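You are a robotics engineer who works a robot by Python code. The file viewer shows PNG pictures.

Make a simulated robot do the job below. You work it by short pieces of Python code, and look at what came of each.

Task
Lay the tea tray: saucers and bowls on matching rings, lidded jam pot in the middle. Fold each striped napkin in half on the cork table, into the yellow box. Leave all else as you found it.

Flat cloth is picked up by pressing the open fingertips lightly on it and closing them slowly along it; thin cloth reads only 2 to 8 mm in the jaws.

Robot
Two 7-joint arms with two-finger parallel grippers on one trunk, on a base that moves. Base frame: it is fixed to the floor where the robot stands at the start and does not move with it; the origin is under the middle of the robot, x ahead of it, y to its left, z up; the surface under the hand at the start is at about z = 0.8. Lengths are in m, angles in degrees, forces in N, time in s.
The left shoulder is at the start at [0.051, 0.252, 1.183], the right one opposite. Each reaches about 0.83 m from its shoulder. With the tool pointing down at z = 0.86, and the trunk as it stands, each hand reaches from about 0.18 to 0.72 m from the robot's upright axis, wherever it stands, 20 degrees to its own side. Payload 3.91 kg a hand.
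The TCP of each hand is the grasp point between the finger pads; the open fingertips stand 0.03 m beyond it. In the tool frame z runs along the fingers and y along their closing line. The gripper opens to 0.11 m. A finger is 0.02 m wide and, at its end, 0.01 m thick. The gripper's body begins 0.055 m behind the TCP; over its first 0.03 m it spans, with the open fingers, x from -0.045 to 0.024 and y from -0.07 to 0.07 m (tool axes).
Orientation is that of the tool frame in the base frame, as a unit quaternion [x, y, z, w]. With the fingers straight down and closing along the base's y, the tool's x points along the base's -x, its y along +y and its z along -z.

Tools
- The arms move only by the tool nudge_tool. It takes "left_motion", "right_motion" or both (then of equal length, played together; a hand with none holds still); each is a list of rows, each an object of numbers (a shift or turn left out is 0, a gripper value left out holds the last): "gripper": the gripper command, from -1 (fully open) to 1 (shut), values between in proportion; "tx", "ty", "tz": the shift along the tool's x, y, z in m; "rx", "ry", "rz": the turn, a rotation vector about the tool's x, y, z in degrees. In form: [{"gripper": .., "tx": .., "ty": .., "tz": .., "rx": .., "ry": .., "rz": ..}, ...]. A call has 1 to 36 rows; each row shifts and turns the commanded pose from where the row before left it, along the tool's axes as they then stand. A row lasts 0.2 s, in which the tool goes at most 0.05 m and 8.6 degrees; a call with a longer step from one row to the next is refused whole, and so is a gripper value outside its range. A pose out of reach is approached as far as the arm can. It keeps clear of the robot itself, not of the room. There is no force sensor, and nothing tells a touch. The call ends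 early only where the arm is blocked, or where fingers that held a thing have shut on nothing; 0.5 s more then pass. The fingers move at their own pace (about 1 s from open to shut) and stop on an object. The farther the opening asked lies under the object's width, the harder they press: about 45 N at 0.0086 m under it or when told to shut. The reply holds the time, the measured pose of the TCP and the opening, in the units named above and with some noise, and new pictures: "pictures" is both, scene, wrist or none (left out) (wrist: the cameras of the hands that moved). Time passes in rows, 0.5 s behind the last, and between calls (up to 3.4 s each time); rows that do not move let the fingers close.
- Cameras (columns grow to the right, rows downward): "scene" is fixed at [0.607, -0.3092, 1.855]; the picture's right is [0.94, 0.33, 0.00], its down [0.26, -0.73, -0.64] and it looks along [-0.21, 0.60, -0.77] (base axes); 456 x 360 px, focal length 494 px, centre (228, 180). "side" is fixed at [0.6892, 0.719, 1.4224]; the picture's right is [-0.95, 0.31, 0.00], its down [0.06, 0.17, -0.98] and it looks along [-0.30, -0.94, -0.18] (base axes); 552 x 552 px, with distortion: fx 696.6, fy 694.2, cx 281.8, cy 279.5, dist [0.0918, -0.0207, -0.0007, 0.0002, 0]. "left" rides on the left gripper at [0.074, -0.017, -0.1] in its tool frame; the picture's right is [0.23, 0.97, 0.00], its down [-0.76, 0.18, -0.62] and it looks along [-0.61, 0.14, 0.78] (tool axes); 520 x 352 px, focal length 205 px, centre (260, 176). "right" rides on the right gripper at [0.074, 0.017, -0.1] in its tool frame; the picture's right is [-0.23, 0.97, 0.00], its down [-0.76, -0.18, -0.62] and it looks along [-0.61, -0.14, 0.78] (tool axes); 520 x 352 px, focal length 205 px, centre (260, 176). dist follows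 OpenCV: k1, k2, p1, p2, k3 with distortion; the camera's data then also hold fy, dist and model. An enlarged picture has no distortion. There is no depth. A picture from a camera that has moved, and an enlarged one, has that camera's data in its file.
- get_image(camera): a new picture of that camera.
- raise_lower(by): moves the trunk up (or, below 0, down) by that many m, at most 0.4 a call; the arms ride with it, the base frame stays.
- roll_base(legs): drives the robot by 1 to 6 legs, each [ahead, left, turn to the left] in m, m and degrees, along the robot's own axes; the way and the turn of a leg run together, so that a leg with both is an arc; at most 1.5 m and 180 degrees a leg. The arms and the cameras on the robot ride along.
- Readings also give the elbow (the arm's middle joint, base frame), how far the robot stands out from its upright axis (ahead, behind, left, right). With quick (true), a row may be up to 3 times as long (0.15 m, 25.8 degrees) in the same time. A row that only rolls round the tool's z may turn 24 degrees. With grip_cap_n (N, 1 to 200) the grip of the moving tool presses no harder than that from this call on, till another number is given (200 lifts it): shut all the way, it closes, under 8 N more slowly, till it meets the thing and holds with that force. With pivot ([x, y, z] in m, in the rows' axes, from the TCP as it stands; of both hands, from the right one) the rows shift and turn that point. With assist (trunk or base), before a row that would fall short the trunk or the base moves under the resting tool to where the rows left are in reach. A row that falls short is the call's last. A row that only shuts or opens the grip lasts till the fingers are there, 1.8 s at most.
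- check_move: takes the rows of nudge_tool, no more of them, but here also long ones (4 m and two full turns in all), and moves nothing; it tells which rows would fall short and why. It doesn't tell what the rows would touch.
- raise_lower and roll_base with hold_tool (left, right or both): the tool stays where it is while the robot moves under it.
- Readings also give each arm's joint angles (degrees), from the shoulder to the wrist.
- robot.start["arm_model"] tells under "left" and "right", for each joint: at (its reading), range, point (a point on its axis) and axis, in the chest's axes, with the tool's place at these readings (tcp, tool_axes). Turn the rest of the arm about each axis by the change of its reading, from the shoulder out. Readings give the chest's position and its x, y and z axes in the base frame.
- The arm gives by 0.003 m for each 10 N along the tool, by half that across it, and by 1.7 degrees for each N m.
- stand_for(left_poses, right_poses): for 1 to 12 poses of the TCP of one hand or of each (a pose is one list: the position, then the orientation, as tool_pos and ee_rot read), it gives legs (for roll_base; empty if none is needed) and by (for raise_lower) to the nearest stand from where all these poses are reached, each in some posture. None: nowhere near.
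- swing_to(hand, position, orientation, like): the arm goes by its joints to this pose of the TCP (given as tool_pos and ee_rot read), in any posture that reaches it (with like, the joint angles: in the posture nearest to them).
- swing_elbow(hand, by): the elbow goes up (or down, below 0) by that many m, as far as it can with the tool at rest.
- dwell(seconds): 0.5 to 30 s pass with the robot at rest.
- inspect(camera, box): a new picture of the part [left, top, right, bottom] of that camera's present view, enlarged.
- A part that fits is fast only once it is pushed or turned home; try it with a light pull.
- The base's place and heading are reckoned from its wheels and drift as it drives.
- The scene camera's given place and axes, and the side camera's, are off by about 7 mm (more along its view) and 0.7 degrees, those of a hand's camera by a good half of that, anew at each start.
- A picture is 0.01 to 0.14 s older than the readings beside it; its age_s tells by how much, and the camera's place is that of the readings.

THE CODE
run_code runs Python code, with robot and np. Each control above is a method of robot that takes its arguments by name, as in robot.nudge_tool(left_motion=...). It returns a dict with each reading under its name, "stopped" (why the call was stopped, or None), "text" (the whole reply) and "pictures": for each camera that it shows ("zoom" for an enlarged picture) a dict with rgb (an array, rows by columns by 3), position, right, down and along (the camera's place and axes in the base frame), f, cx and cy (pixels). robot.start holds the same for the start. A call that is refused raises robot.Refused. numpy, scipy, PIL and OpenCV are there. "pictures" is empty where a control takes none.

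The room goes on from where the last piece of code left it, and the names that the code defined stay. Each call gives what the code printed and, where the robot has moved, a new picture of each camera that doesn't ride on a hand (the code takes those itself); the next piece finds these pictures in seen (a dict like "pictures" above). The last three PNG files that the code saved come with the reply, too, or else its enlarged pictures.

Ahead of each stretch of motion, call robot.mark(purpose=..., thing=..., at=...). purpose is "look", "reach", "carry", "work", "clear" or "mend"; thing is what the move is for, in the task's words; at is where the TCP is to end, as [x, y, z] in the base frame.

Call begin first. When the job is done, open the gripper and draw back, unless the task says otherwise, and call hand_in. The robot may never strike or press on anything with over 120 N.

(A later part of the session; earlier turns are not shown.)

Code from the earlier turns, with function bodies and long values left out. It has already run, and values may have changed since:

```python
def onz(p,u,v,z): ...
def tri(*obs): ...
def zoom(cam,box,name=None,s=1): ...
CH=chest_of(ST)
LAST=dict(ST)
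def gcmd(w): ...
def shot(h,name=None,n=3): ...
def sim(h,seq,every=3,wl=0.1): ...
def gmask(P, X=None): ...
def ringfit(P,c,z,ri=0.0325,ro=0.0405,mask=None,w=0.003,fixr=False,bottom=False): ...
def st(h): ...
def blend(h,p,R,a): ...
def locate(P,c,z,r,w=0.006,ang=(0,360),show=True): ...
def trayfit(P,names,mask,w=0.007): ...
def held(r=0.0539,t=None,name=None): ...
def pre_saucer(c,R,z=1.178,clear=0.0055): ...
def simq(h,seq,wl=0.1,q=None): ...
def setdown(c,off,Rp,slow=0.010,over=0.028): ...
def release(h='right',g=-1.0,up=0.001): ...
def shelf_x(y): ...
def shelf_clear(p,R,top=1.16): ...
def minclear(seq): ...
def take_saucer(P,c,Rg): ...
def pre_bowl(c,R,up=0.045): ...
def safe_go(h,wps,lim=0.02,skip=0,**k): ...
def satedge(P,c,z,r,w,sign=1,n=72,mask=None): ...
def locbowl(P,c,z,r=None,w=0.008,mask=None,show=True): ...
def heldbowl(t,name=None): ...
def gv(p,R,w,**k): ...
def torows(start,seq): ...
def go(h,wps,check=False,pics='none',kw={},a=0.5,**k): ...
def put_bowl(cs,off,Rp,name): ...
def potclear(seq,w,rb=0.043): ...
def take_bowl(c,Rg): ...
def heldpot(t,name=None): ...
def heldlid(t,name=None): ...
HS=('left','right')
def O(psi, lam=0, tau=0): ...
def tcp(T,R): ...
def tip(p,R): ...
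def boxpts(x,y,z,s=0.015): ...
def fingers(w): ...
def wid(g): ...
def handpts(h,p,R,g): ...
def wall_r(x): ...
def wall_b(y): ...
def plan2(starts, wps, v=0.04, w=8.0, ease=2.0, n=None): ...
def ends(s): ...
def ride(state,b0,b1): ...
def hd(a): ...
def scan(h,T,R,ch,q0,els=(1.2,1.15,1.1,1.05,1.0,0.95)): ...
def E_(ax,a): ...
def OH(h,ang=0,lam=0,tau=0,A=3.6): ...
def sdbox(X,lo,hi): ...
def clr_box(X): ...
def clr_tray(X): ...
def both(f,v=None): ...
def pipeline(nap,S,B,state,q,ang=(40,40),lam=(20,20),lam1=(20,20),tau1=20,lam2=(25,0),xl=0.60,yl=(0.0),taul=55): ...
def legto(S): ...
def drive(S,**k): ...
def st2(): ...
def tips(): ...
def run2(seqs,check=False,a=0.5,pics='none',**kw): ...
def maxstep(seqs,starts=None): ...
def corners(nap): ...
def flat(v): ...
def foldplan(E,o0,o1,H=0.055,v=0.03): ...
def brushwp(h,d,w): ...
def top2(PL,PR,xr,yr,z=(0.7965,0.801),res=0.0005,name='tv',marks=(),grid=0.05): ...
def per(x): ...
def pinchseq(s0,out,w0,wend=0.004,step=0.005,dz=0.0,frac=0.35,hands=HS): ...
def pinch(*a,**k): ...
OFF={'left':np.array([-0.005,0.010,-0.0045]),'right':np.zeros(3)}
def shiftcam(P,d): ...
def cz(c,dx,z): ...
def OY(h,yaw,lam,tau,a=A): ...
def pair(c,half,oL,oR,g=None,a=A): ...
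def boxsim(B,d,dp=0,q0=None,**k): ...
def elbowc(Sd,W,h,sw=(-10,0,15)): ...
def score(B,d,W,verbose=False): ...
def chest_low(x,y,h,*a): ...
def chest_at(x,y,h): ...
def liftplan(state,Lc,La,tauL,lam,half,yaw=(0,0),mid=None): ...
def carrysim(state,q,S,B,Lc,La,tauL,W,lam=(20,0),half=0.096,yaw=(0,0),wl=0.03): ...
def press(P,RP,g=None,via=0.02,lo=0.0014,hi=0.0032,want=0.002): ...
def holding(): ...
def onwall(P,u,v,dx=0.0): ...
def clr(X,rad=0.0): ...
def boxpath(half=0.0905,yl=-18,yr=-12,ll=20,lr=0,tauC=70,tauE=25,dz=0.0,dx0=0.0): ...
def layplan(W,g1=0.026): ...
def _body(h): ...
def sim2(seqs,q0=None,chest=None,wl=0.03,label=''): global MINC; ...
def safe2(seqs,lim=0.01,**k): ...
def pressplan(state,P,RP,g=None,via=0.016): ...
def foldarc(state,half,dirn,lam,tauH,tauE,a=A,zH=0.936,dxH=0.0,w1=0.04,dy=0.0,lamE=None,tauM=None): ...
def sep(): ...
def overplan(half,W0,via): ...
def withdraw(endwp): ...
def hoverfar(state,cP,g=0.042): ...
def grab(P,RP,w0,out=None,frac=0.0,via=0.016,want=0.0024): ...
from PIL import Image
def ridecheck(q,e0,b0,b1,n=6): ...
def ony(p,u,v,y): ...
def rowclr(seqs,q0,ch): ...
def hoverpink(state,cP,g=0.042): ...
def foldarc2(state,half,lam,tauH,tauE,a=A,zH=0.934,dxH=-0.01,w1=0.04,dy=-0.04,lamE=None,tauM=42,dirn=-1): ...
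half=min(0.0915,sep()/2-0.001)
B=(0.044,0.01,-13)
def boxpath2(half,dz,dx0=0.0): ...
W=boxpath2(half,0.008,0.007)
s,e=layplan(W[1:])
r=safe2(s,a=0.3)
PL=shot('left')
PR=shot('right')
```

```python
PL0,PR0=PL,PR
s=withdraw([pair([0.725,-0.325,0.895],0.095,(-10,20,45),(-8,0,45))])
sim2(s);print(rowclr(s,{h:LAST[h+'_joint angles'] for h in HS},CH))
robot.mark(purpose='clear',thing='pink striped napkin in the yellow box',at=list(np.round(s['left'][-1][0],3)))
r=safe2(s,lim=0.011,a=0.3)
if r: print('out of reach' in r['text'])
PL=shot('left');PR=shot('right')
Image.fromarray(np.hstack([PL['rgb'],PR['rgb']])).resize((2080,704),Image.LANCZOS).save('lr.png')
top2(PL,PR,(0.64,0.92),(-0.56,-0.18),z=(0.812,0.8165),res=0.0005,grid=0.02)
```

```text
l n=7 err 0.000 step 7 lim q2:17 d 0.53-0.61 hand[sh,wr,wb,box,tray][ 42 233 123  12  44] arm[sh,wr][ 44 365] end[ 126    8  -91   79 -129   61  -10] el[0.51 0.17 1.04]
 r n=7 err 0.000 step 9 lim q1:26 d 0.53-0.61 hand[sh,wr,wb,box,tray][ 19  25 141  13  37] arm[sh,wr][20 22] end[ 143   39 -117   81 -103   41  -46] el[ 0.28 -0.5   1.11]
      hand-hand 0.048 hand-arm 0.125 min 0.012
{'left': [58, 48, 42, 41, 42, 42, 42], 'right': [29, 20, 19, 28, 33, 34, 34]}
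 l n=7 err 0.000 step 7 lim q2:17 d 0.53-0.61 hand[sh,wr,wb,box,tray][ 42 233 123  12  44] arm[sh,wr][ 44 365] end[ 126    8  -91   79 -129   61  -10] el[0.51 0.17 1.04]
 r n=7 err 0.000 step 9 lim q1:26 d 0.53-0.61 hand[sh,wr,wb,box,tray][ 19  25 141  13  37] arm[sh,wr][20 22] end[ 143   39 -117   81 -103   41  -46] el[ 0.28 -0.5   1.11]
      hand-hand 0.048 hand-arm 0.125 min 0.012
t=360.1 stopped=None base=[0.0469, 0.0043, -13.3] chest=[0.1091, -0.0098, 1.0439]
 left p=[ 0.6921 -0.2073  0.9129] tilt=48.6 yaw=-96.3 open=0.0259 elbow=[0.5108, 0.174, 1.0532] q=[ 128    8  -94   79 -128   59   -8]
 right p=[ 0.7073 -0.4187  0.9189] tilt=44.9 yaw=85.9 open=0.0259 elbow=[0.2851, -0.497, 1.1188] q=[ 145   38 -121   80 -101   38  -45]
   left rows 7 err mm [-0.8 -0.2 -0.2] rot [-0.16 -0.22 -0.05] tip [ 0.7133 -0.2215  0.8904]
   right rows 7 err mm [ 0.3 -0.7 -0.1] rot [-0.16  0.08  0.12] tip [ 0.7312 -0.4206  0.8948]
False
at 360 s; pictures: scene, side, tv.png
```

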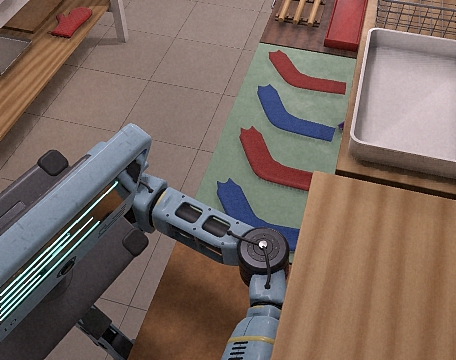

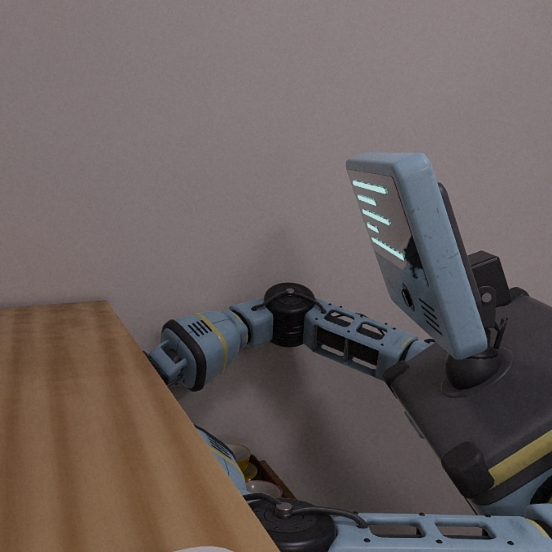

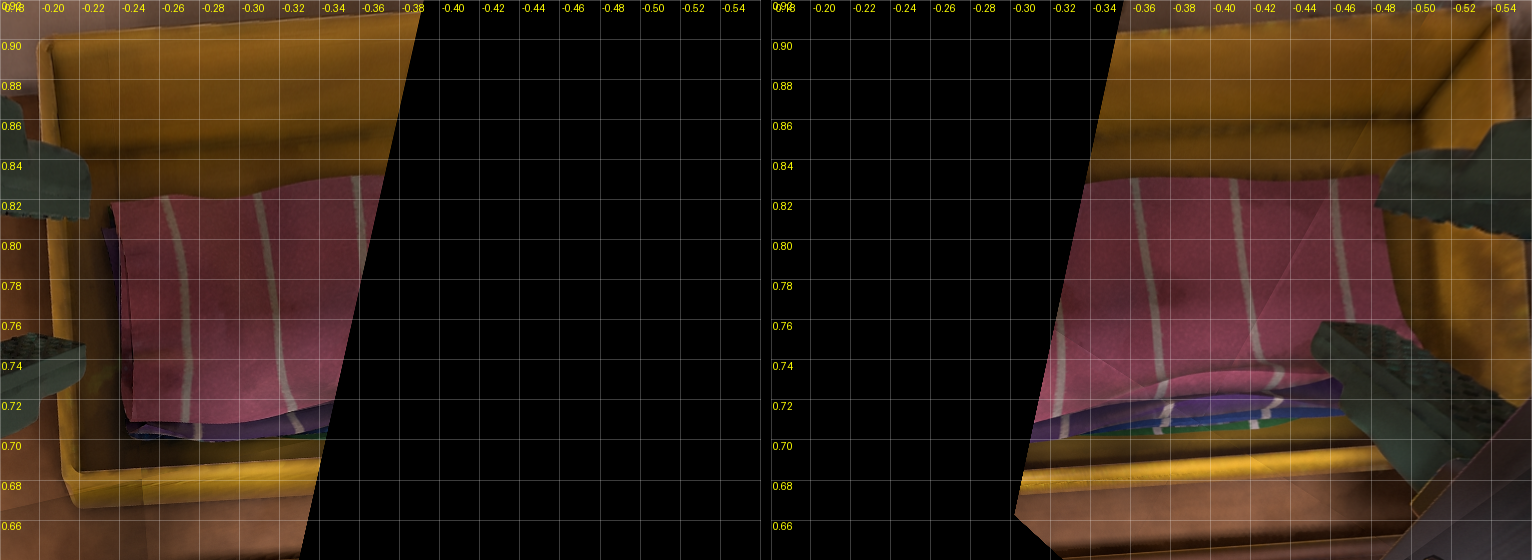

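View /workdir/runs/start0/lr.png

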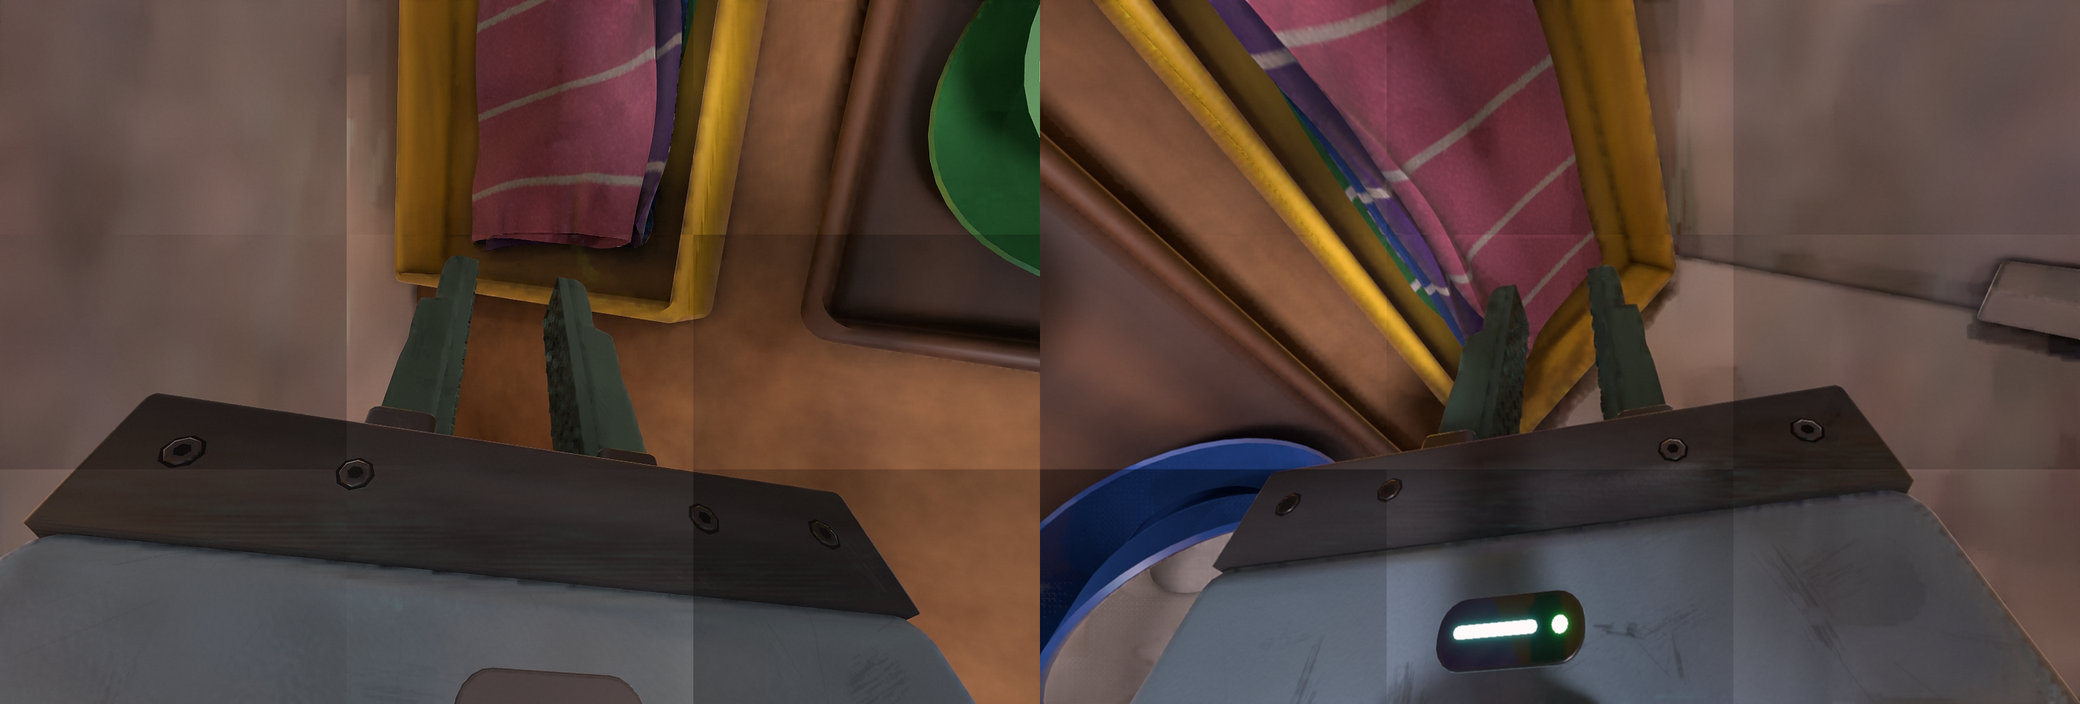

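```python
k=1.5
for n,a,b in (('s1 tail',(343,297),(473,196)),('s2 tail',(337,199),(478,118)),('s2 fold',(567,155),(654,51)),('corner fold',(533,367),(632,240)),('corner tail',(350,348),(473,240))):
    print('L',n,tri((PL0,a[0]*k,a[1]*k),(PL,b[0]*k,b[1]*k)))
for n,a,b in (('s4 fold',(438,195),(432,277)),('s4 tail',(657,38),(535,155)),('s3 fold',(352,17),(363,173)),('s5 tail',(667,170),(554,236)),('s4 bottom',(388,203),(373,289))):
    print('R',n,tri((PR0,a[0]*k,a[1]*k),(PR,b[0]*k,b[1]*k)))
a=zoom('right',[90,0,330,190]);b=zoom('left',[200,0,400,160])
im=Image.new('RGB',(1900,760));im.paste(Image.fromarray(a['rgb']).resize((960,760),Image.LANCZOS),(0,0));im.paste(Image.fromarray(b['rgb']).resize((940,752),Image.LANCZOS),(960,0));im.point(lambda v:min(255,int(v*1.6))).save('z.png')
```

```text
L s1 tail (array([ 0.8166, -0.2618,  0.8196]), [0.002, 0.002])
L s2 tail (array([ 0.826 , -0.3082,  0.8124]), [0.0016, 0.0016])
L s2 fold (array([ 0.7102, -0.3214,  0.8226]), [0.0002, 0.0002])
L corner fold (array([ 0.7128, -0.2432,  0.8184]), [0.0068, 0.0068])
L corner tail (array([ 0.8166, -0.2359,  0.816 ]), [0.002, 0.002])
R s4 fold (array([ 0.7208, -0.4178,  0.8511]), [0.0011, 0.0011])
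R s4 tail (array([ 0.8274, -0.4092,  0.819 ]), [0.0011, 0.0011])
R s3 fold (array([ 0.7218, -0.3729,  0.8323]), [0.0013, 0.0013])
R s5 tail (array([ 0.8202, -0.4559,  0.8271]), [0.0002, 0.0002])
R s4 bottom (array([ 0.7073, -0.4244,  0.811 ]), [0.0, 0.0])
at 360 s; pictures: z.png
```

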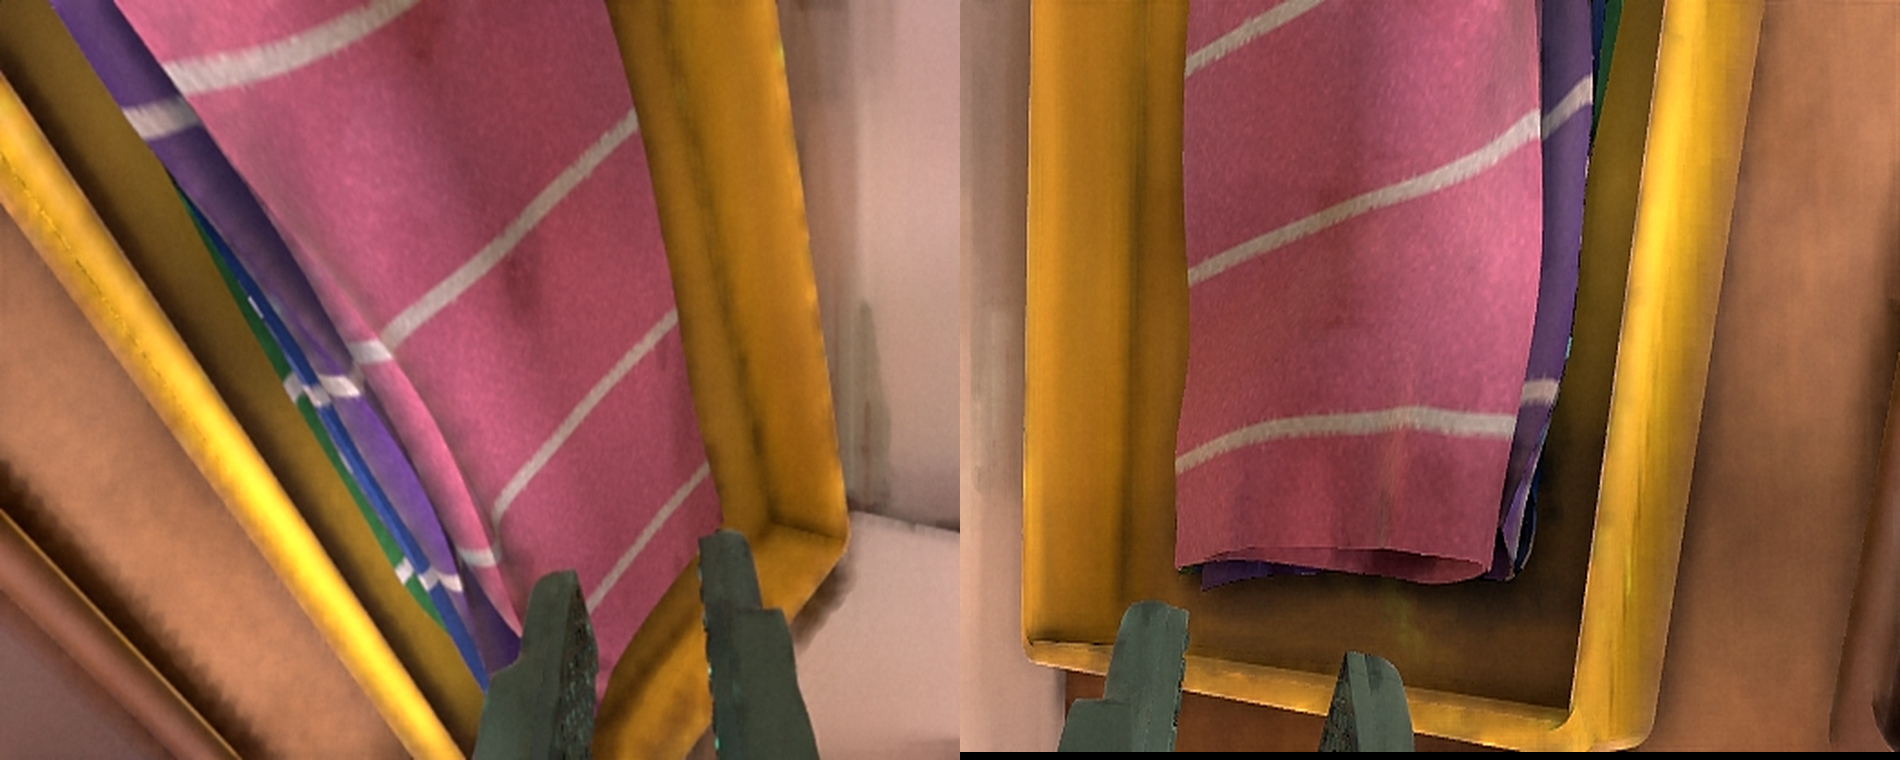

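```python
from PIL import ImageDraw
def crop(P,box,s=5):
    im=Image.fromarray(P['rgb']).crop(box).resize(((box[2]-box[0])*s,(box[3]-box[1])*s),Image.LANCZOS).point(lambda v:min(255,int(v*1.7)));d=ImageDraw.Draw(im)
    for x in range(box[0]//20*20+20,box[2],20): d.line([((x-box[0])*s,0),((x-box[0])*s,10)],fill='white');d.text(((x-box[0])*s+2,10),str(x),fill='white')
    for y in range(box[1]//20*20+20,box[3],20): d.line([(0,(y-box[1])*s),(10,(y-box[1])*s)],fill='white');d.text((12,(y-box[1])*s-4),str(y),fill='white')
    return im
a=crop(PR0,(560,220,740,380));b=crop(PR,(540,340,720,500))
im=Image.new('RGB',(1810,800));im.paste(a,(0,0));im.paste(b,(910,0));im.save('z.png')
print(PR0['position'],PR['position'],PL0['position'],PL['position'])
```

```text
[ 0.7018 -0.3841  0.978 ] [ 0.6533 -0.3356  1.0062] [ 0.6658 -0.2813  0.9766] [ 0.6181 -0.2349  1.0024]
at 360 s; pictures: z.png
```

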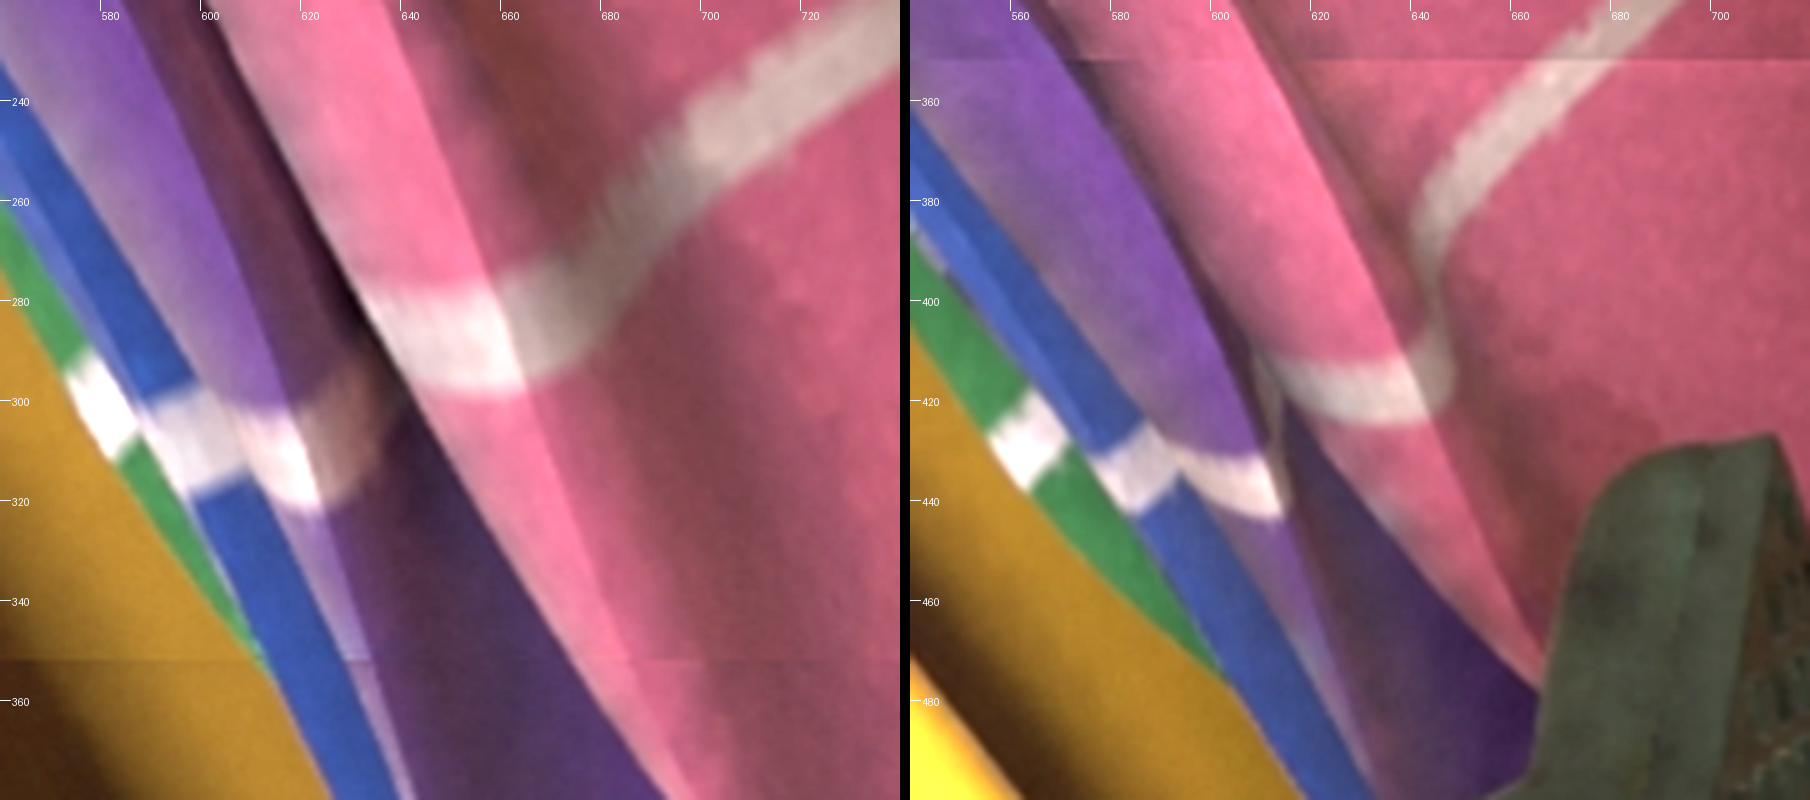

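```python
for n,a,b in (('pink crest',(661.5,286.5),(641,417.5)),('purple crest',(620.5,311.5),(612,437)),('blue fold',(593,311),(581,437.5)),('green fold',(577.5,303),(559.5,433))):
    print(n,tri((PR0,*a),(PR,*b)))
# rim check: back right inner corner
print(tri((PR0,(1826-1040)*1.5,243*1.5),(PR,(1676-1040)*1.5,272*1.5)))
```

```text
pink crest (array([ 0.7226, -0.4201,  0.8432]), [0.0001, 0.0001])
purple crest (array([ 0.7131, -0.4223,  0.8385]), [0.0, 0.0])
blue fold (array([ 0.7085, -0.4231,  0.8254]), [0.0002, 0.0002])
green fold (array([ 0.7065, -0.4228,  0.8143]), [0.0001, 0.0001])
(array([ 0.8487, -0.4931,  0.8646]), [0.0005, 0.0005])
at 360 s; pictures: none, as the robot has not moved
```

```python
Sc=robot.get_image(camera='scene')['pictures']['scene']
for px in ((125,42),(0,150),(0,350),(60,130)): print(px,onz(Sc,*px,0.0).round(2))
b0=LAST['robot x, y, heading']
s=plan2(st2(),[pair([0.725,-0.30,0.93],0.10,(-10,20,55),(-8,0,55),g=gcmd(0.05)),pair([0.72,-0.25,0.955],0.11,(-10,20,60),(-8,0,60),g=-1.0)],v=0.03,w=7.5)
q=sim2(s)
for F in ((-0.12,0.06,0),(-0.10,0.07,0)):
    print(F,ridecheck(q,ends(s),b0,F,n=12))
    m=[]
    for f in np.linspace(0,1,12):
        e=ride(ends(s),b0,np.array(b0)+(np.array(F)-b0)*f);m.append([min(clr_tray(handpts(h,*e[h])),clr_box(handpts(h,*e[h]))) for h in HS])
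    print(np.min(m,0).round(3),{h:tip(*e[h][:2]).round(3) for h in HS},legto(F))
```

```text
(125, 42) [-0.89  1.99  0.  ]
(0, 150) [-1.07  0.94  0.  ]
(0, 350) [-0.44  0.06  0.  ]
(60, 130) [-0.86  1.17  0.  ]
 l n=6 err 0.000 step 6 lim q5:19 d 0.44-0.53 hand[sh,wr,wb,box,tray][ 38 287 142  35  71] arm[sh,wr][ 11 421] end[ 132   25  -96  104 -144   64    1] el[0.51 0.27 1.07]
 r n=6 err 0.000 step 10 lim q1:24 d 0.47-0.52 hand[sh,wr,wb,box,tray][ 34  80 139  46  44] arm[sh,wr][51 17] end[ 145   40 -114   96 -133   43  -17] el[ 0.28 -0.51  1.12]
      hand-hand 0.050 hand-arm 0.135 min 0.011
(-0.12, 0.06, 0) [-0.001  0.006  0.038  0.011  0.018  0.04 ]
[0.104 0.052] {'left': array([0.555, 0.08 , 0.95 ]), 'right': array([ 0.626, -0.138,  0.955])} [-0.1726, 0.0361, 13.3]
(-0.1, 0.07, 0) [-0.001  0.006  0.038  0.011  0.018  0.04 ]
[0.104 0.055] {'left': array([0.575, 0.09 , 0.95 ]), 'right': array([ 0.646, -0.128,  0.955])} [-0.1539, 0.0484, 13.3]
at 360 s; pictures: none, as the robot has not moved
```

```python
s=plan2(st2(),[pair([0.73,-0.322,0.92],0.098,(-10,22,51),(-8,0,51),g=gcmd(0.05)),pair([0.735,-0.315,0.95],0.10,(-12,24,58),(-8,0,58),g=-1.0)],v=0.015,w=7.5)
q=sim2(s)
F=(-0.10,0.07,0)
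print(F,ridecheck(q,ends(s),b0,F,n=12))
m=[]
for f in np.linspace(0,1,12):
    e=ride(ends(s),b0,np.array(b0)+(np.array(F)-b0)*f);m.append([min(clr_tray(handpts(h,*e[h])),clr_box(handpts(h,*e[h]))) for h in HS])
print(np.min(m,0).round(3),{h:tip(*e[h][:2]).round(3) for h in HS},legto(F))
```

```text
l n=6 err 0.000 step 3 lim q5:24 d 0.50-0.53 hand[sh,wr,wb,box,tray][ 31 285 128  33  71] arm[sh,wr][ 31 419] end[ 130   15  -94   88 -140   54   -5] el[0.51 0.21 1.06]
 r n=6 err 0.000 step 5 lim q1:23 d 0.51-0.53 hand[sh,wr,wb,box,tray][ 30  78 126  45  43] arm[sh,wr][50 14] end[ 146   41 -118   87 -122   36  -29] el[ 0.27 -0.51  1.12]
      hand-hand 0.050 hand-arm 0.135 min 0.014
(-0.1, 0.07, 0) [0.024 0.029 0.031 0.006 0.013 0.03 ]
[0.052 0.052] {'left': array([0.607, 0.021, 0.945]), 'right': array([ 0.672, -0.178,  0.95 ])} [-0.1539, 0.0484, 13.3]
at 360 s; pictures: none, as the robot has not moved
```

```python
q={h:np.array(LAST[h+'_joint angles']) for h in HS}
F=(-0.10,0.06,0)
rc=ridecheck(q,st2(),b0,F,n=14);print(rc)
m=[]
for f in np.linspace(0,1,14):
    e=ride(st2(),b0,np.array(b0)+(np.array(F)-b0)*f);m.append([min(clr_tray(handpts(h,*e[h])),clr_box(handpts(h,*e[h]))) for h in HS])
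print(np.min(m,0).round(3),{h:tip(*e[h][:2]).round(3) for h in HS})
if rc.min()>0.012 and np.min(m)>0.02:
    robot.mark(purpose='clear',thing='yellow box and tea tray',at=list(np.round(e['right'][0],3)))
    r=drive(F);print(r['stopped'])
    PL=shot('left');PR=shot('right')
    Image.fromarray(np.hstack([PL['rgb'],PR['rgb']])).resize((2080,704),Image.LANCZOS).save('lr.png')
```

```text
[0.037 0.042 0.043 0.019 0.026 0.034]
[0.032 0.035] {'left': array([ 0.601, -0.006,  0.89 ]), 'right': array([ 0.663, -0.196,  0.895])}
t=362.0 stopped=None base=[-0.1037, 0.0588, -0.1] chest=[-0.0371, 0.0587, 1.0437]
 left p=[ 0.5756 -0.0025  0.9127] tilt=48.6 yaw=-83.2 open=0.0259 elbow=[0.3129, 0.3281, 1.0533] q=[ 128    8  -94   79 -128   59   -8]
 right p=[ 0.6374 -0.2049  0.919 ] tilt=45.1 yaw=98.5 open=0.0259 elbow=[0.244, -0.3779, 1.119] q=[ 145   38 -121   81 -101   38  -45]
None
at 362 s; pictures: scene, side
```

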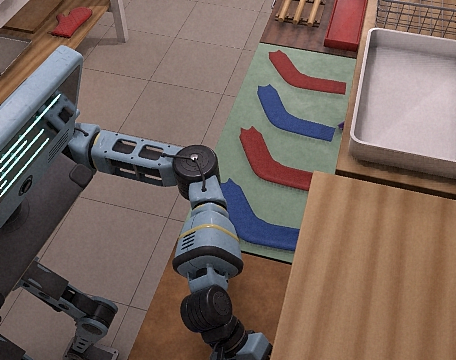

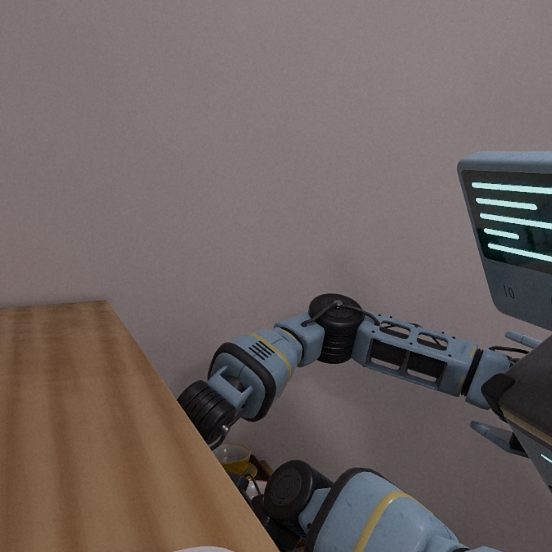

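View /workdir/runs/start0/lr.png

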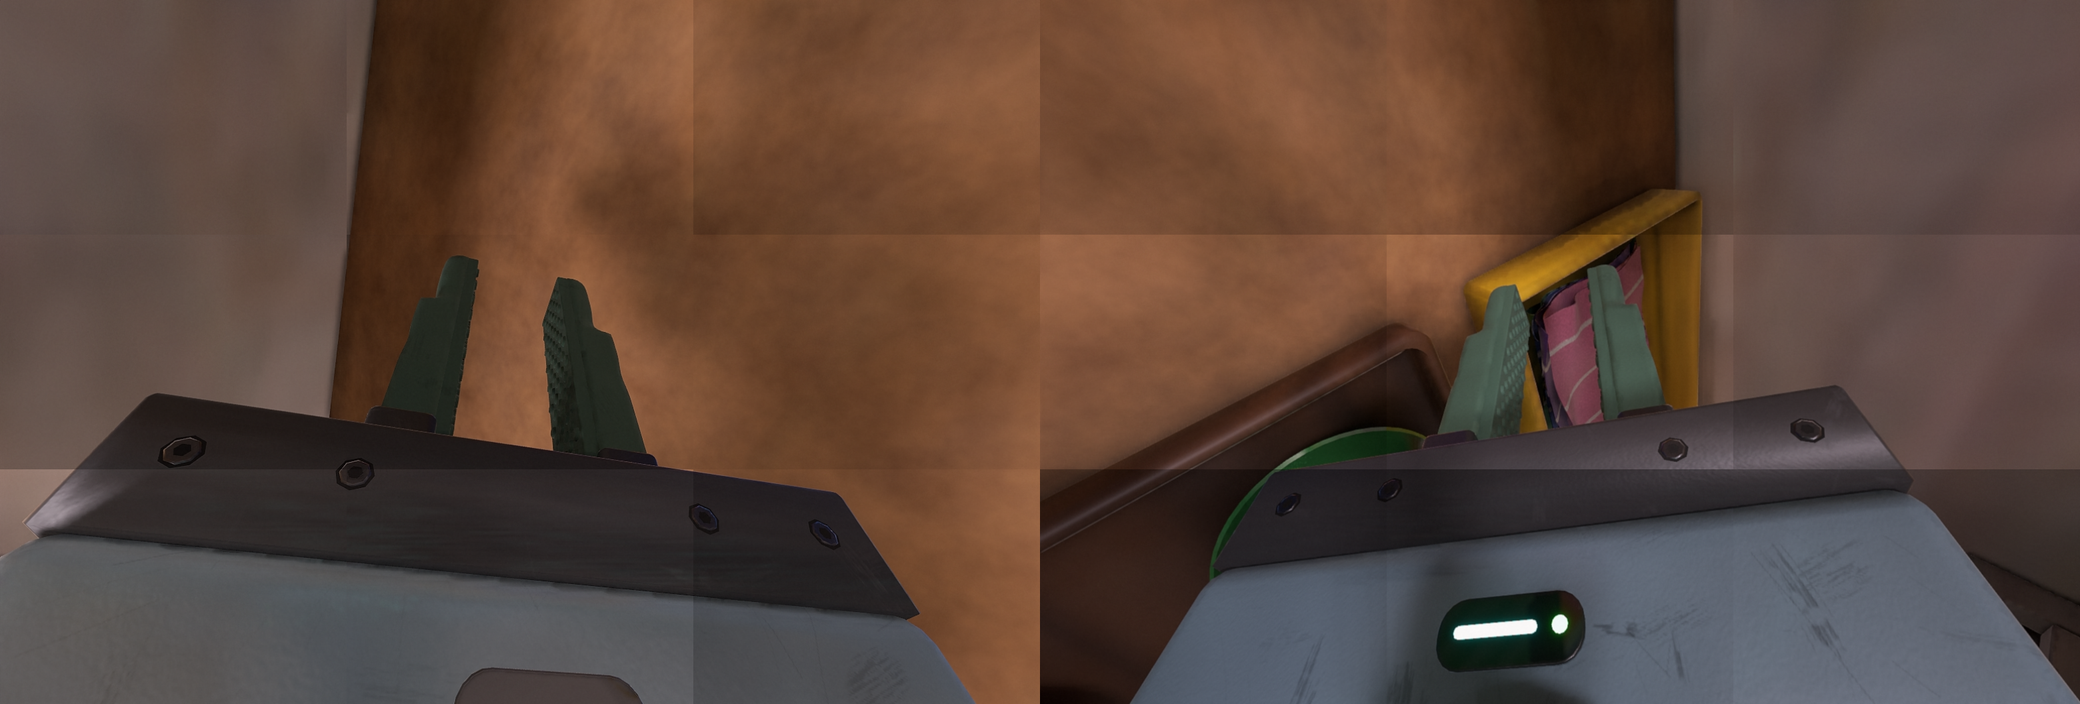

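```python
def vis(p,R,X):
    o=p+R@np.array([0.074,0.017,-0.1]);rt=R@np.array([-0.23,0.97,0]);dn=R@np.array([-0.76,-0.18,-0.62]);al=R@np.array([-0.61,-0.14,0.78])
    d=np.array(X)-o;return np.stack([260+205*(d@rt)/(d@al),176+205*(d@dn)/(d@al)],1).round()
X=[(0.401,-0.311,0.85),(0.412,-0.472,0.85),(0.561,-0.301,0.85),(0.573,-0.462,0.85),(0.486,-0.387,0.87),(0.77,-0.372,0.82)]
for tp,yaw,lam,tau in (((0.47,-0.27,1.02),0,-15,35),((0.47,-0.29,1.03),15,-20,30),((0.46,-0.28,1.03),25,-20,30)):
    R=OY('right',yaw,lam,tau);print(vis(tcp(np.array(tp),R),R,X).tolist())
    wL0=(np.array([0.53,0.04,0.93]),OY('left',-5,18,48),gcmd(0.07));wR0=(np.array([0.56,-0.21,0.94]),OY('right',yaw*0.4,lam*0.3,45),gcmd(0.07))
    s=plan2(st2(),[(wL0,wR0),((np.array([0.45,0.12,1.0]),OY('left',-5,15,50),-1.0),(np.array(tp),R,-1.0))],v=0.035,w=7.5);sim2(s)
```

```text
[[143.0, 135.0], [201.0, 197.0], [242.0, 73.0], [265.0, 148.0], [225.0, 149.0], [322.0, 60.0]]
 l n=10 err 0.000 step 7 lim q4:18 d 0.35-0.53 hand[sh,wr,wb,box,tray][103 486 265 227 205] arm[sh,wr][126 605] end[ 142   37  -88  125 -120   74   -3] el[0.25 0.49 1.12]
 r n=10 err 0.000 step 7 lim q1:0 d 0.40-0.52 hand[sh,wr,wb,box,tray][ 68 272 216  47  44] arm[sh,wr][96 86] end[ 170   55 -117  114  -99   82  -33] el[ 0.14 -0.45  1.18]
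      hand-hand 0.050 hand-arm 0.136 min 0.040
[[123.0, 90.0], [171.0, 178.0], [243.0, 59.0], [249.0, 144.0], [208.0, 132.0], [319.0, 74.0]]
 l n=10 err 0.000 step 7 lim q4:18 d 0.35-0.53 hand[sh,wr,wb,box,tray][104 487 265 227 205] arm[sh,wr][126 606] end[ 142   37  -88  125 -120   74   -3] el[0.25 0.49 1.12]
 r n=10 err 0.000 step 8 lim q1:0 d 0.41-0.52 hand[sh,wr,wb,box,tray][ 68 234 217  48  44] arm[sh,wr][96 75] end[ 170   58 -115  111  -96   82  -54] el[ 0.13 -0.46  1.17]
      hand-hand 0.051 hand-arm 0.137 min 0.041
[[128.0, 88.0], [157.0, 183.0], [246.0, 77.0], [239.0, 158.0], [204.0, 140.0], [309.0, 102.0]]
 l n=10 err 0.000 step 7 lim q4:18 d 0.35-0.53 hand[sh,wr,wb,box,tray][104 487 265 227 205] arm[sh,wr][126 606] end[ 142   37  -88  125 -120   74   -3] el[0.25 0.49 1.12]
 r n=10 err 0.000 step 8 lim q1:0 d 0.40-0.52 hand[sh,wr,wb,box,tray][ 68 228 217  48  44] arm[sh,wr][96 64] end[ 170   62 -113  114  -94   79  -63] el[ 0.11 -0.47  1.15]
      hand-hand 0.051 hand-arm 0.137 min 0.041
at 362 s; pictures: none, as the robot has not moved
```

```python
for tp,yaw,lam,tau in (((0.51,-0.28,1.0),15,-10,38),((0.52,-0.29,1.0),22,-10,35),((0.52,-0.27,1.0),28,-14,35),((0.51,-0.30,1.02),20,-6,38)):
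    R=OY('right',yaw,lam,tau);print(vis(tcp(np.array(tp),R),R,X).tolist())
    wL0=(np.array([0.53,0.04,0.93]),OY('left',-5,18,48),gcmd(0.06));wR0=(np.array([0.58,-0.22,0.94]),OY('right',yaw*0.4+4,lam*0.3,45),gcmd(0.06))
    s=plan2(st2(),[(wL0,wR0),((np.array([0.47,0.10,0.99]),OY('left',-5,18,50),-1.0),(np.array(tp),R,-1.0))],v=0.035,w=7.5);sim2(s);print(clr_tray(handpts('right',*s['right'][-1])))
```

```text
[[82.0, 146.0], [145.0, 238.0], [220.0, 106.0], [234.0, 191.0], [186.0, 182.0], [299.0, 117.0]]
 l n=8 err 0.000 step 8 lim q4:23 d 0.37-0.53 hand[sh,wr,wb,box,tray][104 488 266 228 206] arm[sh,wr][126 607] end[ 139   35  -89  121 -123   69   -5] el[0.26 0.48 1.11]
 r n=8 err 0.000 step 7 lim q1:2 d 0.43-0.52 hand[sh,wr,wb,box,tray][ 68 223 217  48  44] arm[sh,wr][96 65] end[ 167   61 -120  108  -95   63  -57] el[ 0.12 -0.47  1.15]
      hand-hand 0.053 hand-arm 0.139 min 0.043
0.07971673686711916
[[61.0, 118.0], [118.0, 231.0], [218.0, 101.0], [222.0, 193.0], [171.0, 175.0], [298.0, 127.0]]
 l n=8 err 0.000 step 8 lim q4:23 d 0.37-0.53 hand[sh,wr,wb,box,tray][104 488 266 228 206] arm[sh,wr][126 607] end[ 139   35  -89  121 -123   69   -5] el[0.26 0.48 1.11]
 r n=8 err 0.000 step 7 lim q1:4 d 0.45-0.52 hand[sh,wr,wb,box,tray][ 60 200 217  48  44] arm[sh,wr][96 66] end[ 165   61 -118  102  -88   63  -72] el[ 0.13 -0.47  1.14]
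      hand-hand 0.053 hand-arm 0.139 min 0.043
0.0723734921398572
[[54.0, 124.0], [104.0, 235.0], [213.0, 112.0], [211.0, 198.0], [163.0, 182.0], [288.0, 137.0]]
 l n=8 err 0.000 step 8 lim q4:23 d 0.37-0.53 hand[sh,wr,wb,box,tray][104 487 266 228 206] arm[sh,wr][126 606] end[ 139   35  -89  121 -123   69   -5] el[0.26 0.48 1.11]
 r n=8 err 0.000 step 7 lim q1:4 d 0.44-0.52 hand[sh,wr,wb,box,tray][ 59 216 216  48  44] arm[sh,wr][96 71] end[ 165   59 -119  104  -90   62  -72] el[ 0.13 -0.47  1.15]
      hand-hand 0.053 hand-arm 0.139 min 0.043
0.08054497672395482
[[70.0, 114.0], [122.0, 228.0], [215.0, 99.0], [222.0, 190.0], [173.0, 170.0], [292.0, 126.0]]
 l n=9 err 0.000 step 8 lim q4:23 d 0.37-0.53 hand[sh,wr,wb,box,tray][104 487 266 228 206] arm[sh,wr][126 606] end[ 139   35  -89  121 -123   69   -5] el[0.26 0.48 1.11]
 r n=9 err 0.000 step 6 lim q1:3 d 0.45-0.52 hand[sh,wr,wb,box,tray][ 61 183 216  48  44] arm[sh,wr][96 55] end[ 166   65 -116  102  -85   64  -74] el[ 0.11 -0.48  1.14]
      hand-hand 0.053 hand-arm 0.139 min 0.043
0.08598150925665908
at 362 s; pictures: none, as the robot has not moved
```

```python
tp,yaw,lam,tau=(0.53,-0.225,1.005),24,-20,42
R=OY('right',yaw,lam,tau);print(vis(tcp(np.array(tp),R),R,X).tolist())
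wL0=(np.array([0.54,0.04,0.93]),OY('left',-5,18,48),gcmd(0.06));wR0=(np.array([0.60,-0.205,0.945]),OY('right',yaw*0.4+5,lam*0.4,45),gcmd(0.06))
s=plan2(st2(),[(wL0,wR0),((np.array([0.47,0.10,0.99]),OY('left',-5,18,50),-1.0),(np.array(tp),R,-1.0))],v=0.035,w=7.5);sim2(s);print(clr_tray(handpts('right',*s['right'][-1])))
txt=robot.check_move(left_motion=torows(st('left'),s['left']),right_motion=torows(st('right'),s['right']))['text'];print(txt)
if MINC>0.02 and 'every row is in reach' in txt:
    robot.mark(purpose='clear',thing='yellow box and tea tray',at=list(np.round(s['right'][-1][0],3)))
    r=run2(s)
    PR=shot('right');Image.fromarray(PR['rgb']).point(lambda v:min(255,int(v*1.3))).save('fin.png')
```

```text
[[49.0, 190.0], [115.0, 264.0], [193.0, 137.0], [205.0, 208.0], [159.0, 211.0], [268.0, 135.0]]
 l n=8 err 0.000 step 8 lim q4:23 d 0.37-0.53 hand[sh,wr,wb,box,tray][103 487 265 228 206] arm[sh,wr][126 606] end[ 139   35  -89  121 -123   69   -5] el[0.26 0.48 1.11]
 r n=8 err 0.000 step 6 lim q1:3 d 0.41-0.52 hand[sh,wr,wb,box,tray][ 54 275 216  48  45] arm[sh,wr][95 93] end[ 166   53 -121  111 -106   60  -47] el[ 0.15 -0.44  1.17]
      hand-hand 0.052 hand-arm 0.138 min 0.042
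0.10725999034521307
every row is in reach
t=363.9 stopped=None base=[-0.104, 0.0588, -0.1] chest=[-0.0376, 0.0588, 1.0436]
 left p=[0.4447 0.1118 1.0119] tilt=52.3 yaw=-91.5 open=0.1099 elbow=[0.258, 0.4781, 1.1091] q=[ 139   35  -89  121 -122   69   -5]
 right p=[ 0.5046 -0.2244  1.0288] tilt=45.5 yaw=117.4 open=0.1099 elbow=[0.168, -0.453, 1.1251] q=[ 152   56 -102  111 -110   70  -50]
   left rows 8 err mm [-0.8  0.7  1.1] rot [-0.06  0.03 -0.13] tip [0.4692 0.1006 0.9911]
   right rows 8 err mm [-1.1  0.2  0.1] rot [ 0.04  0.19 -0.05] tip [ 0.5289 -0.2248  1.005 ]
at 364 s; pictures: scene, side, fin.png
```

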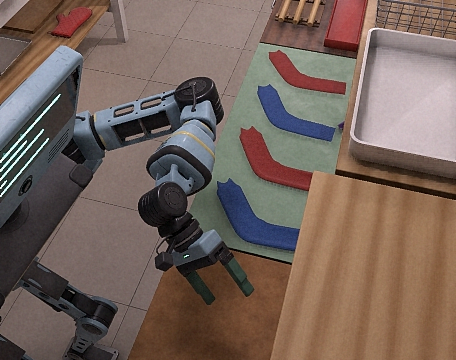

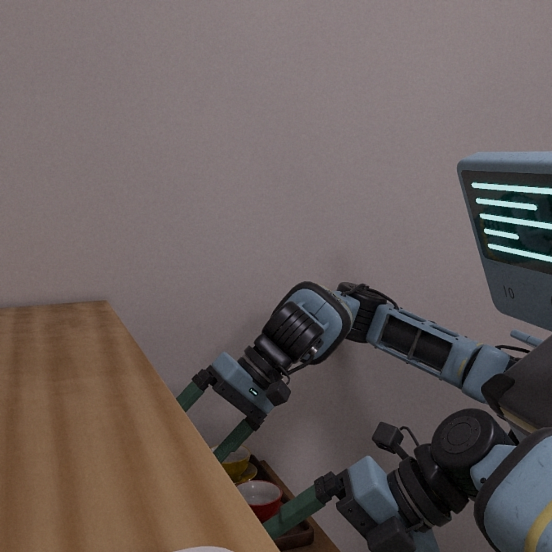

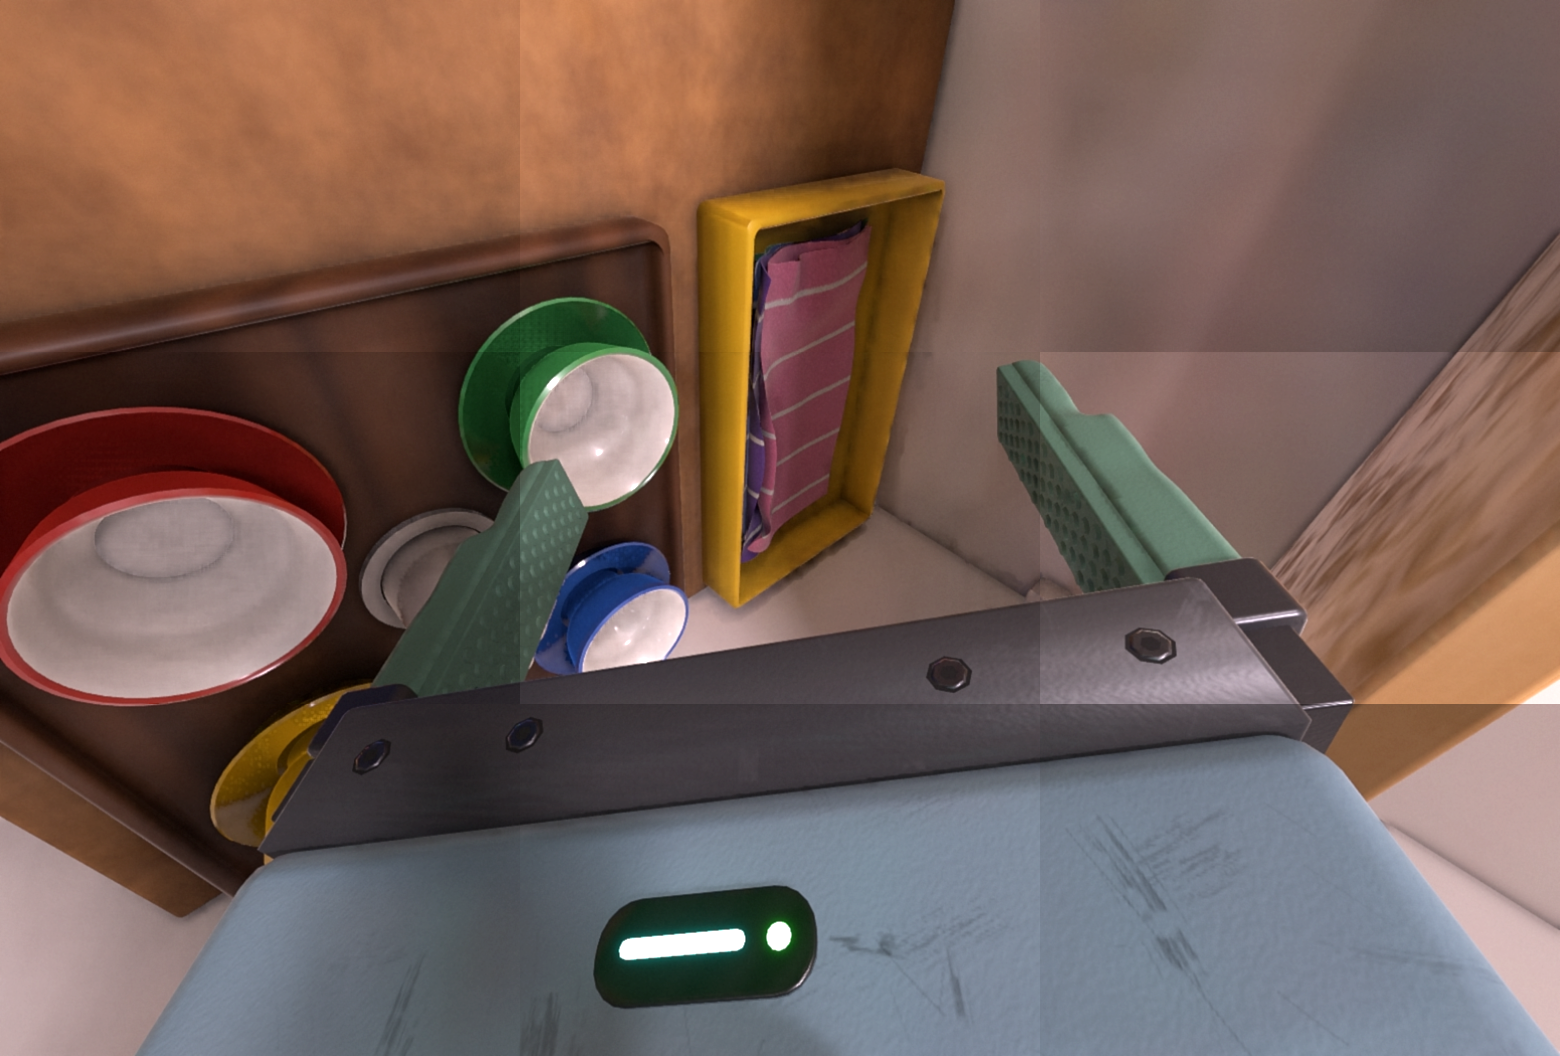

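```python
a=zoom('right',[220,50,330,210]);b=zoom('side',[200,420,330,552])
im=Image.new('RGB',(1650,1000));im.paste(Image.fromarray(a['rgb']).resize((688,1000),Image.LANCZOS),(0,0));im.paste(Image.fromarray(b['rgb']).resize((950,965),Image.LANCZOS),(700,0));im.point(lambda v:min(255,int(v*1.5))).save('z.png')
st0=robot.start['pictures']['scene']['rgb'];now=robot.get_image(camera='scene')['pictures']['scene']['rgb']
Image.fromarray(np.hstack([st0,now])).resize((1824,720),Image.LANCZOS).save('cmp.png')
```

```text
at 364 s; pictures: z.png, cmp.png
```

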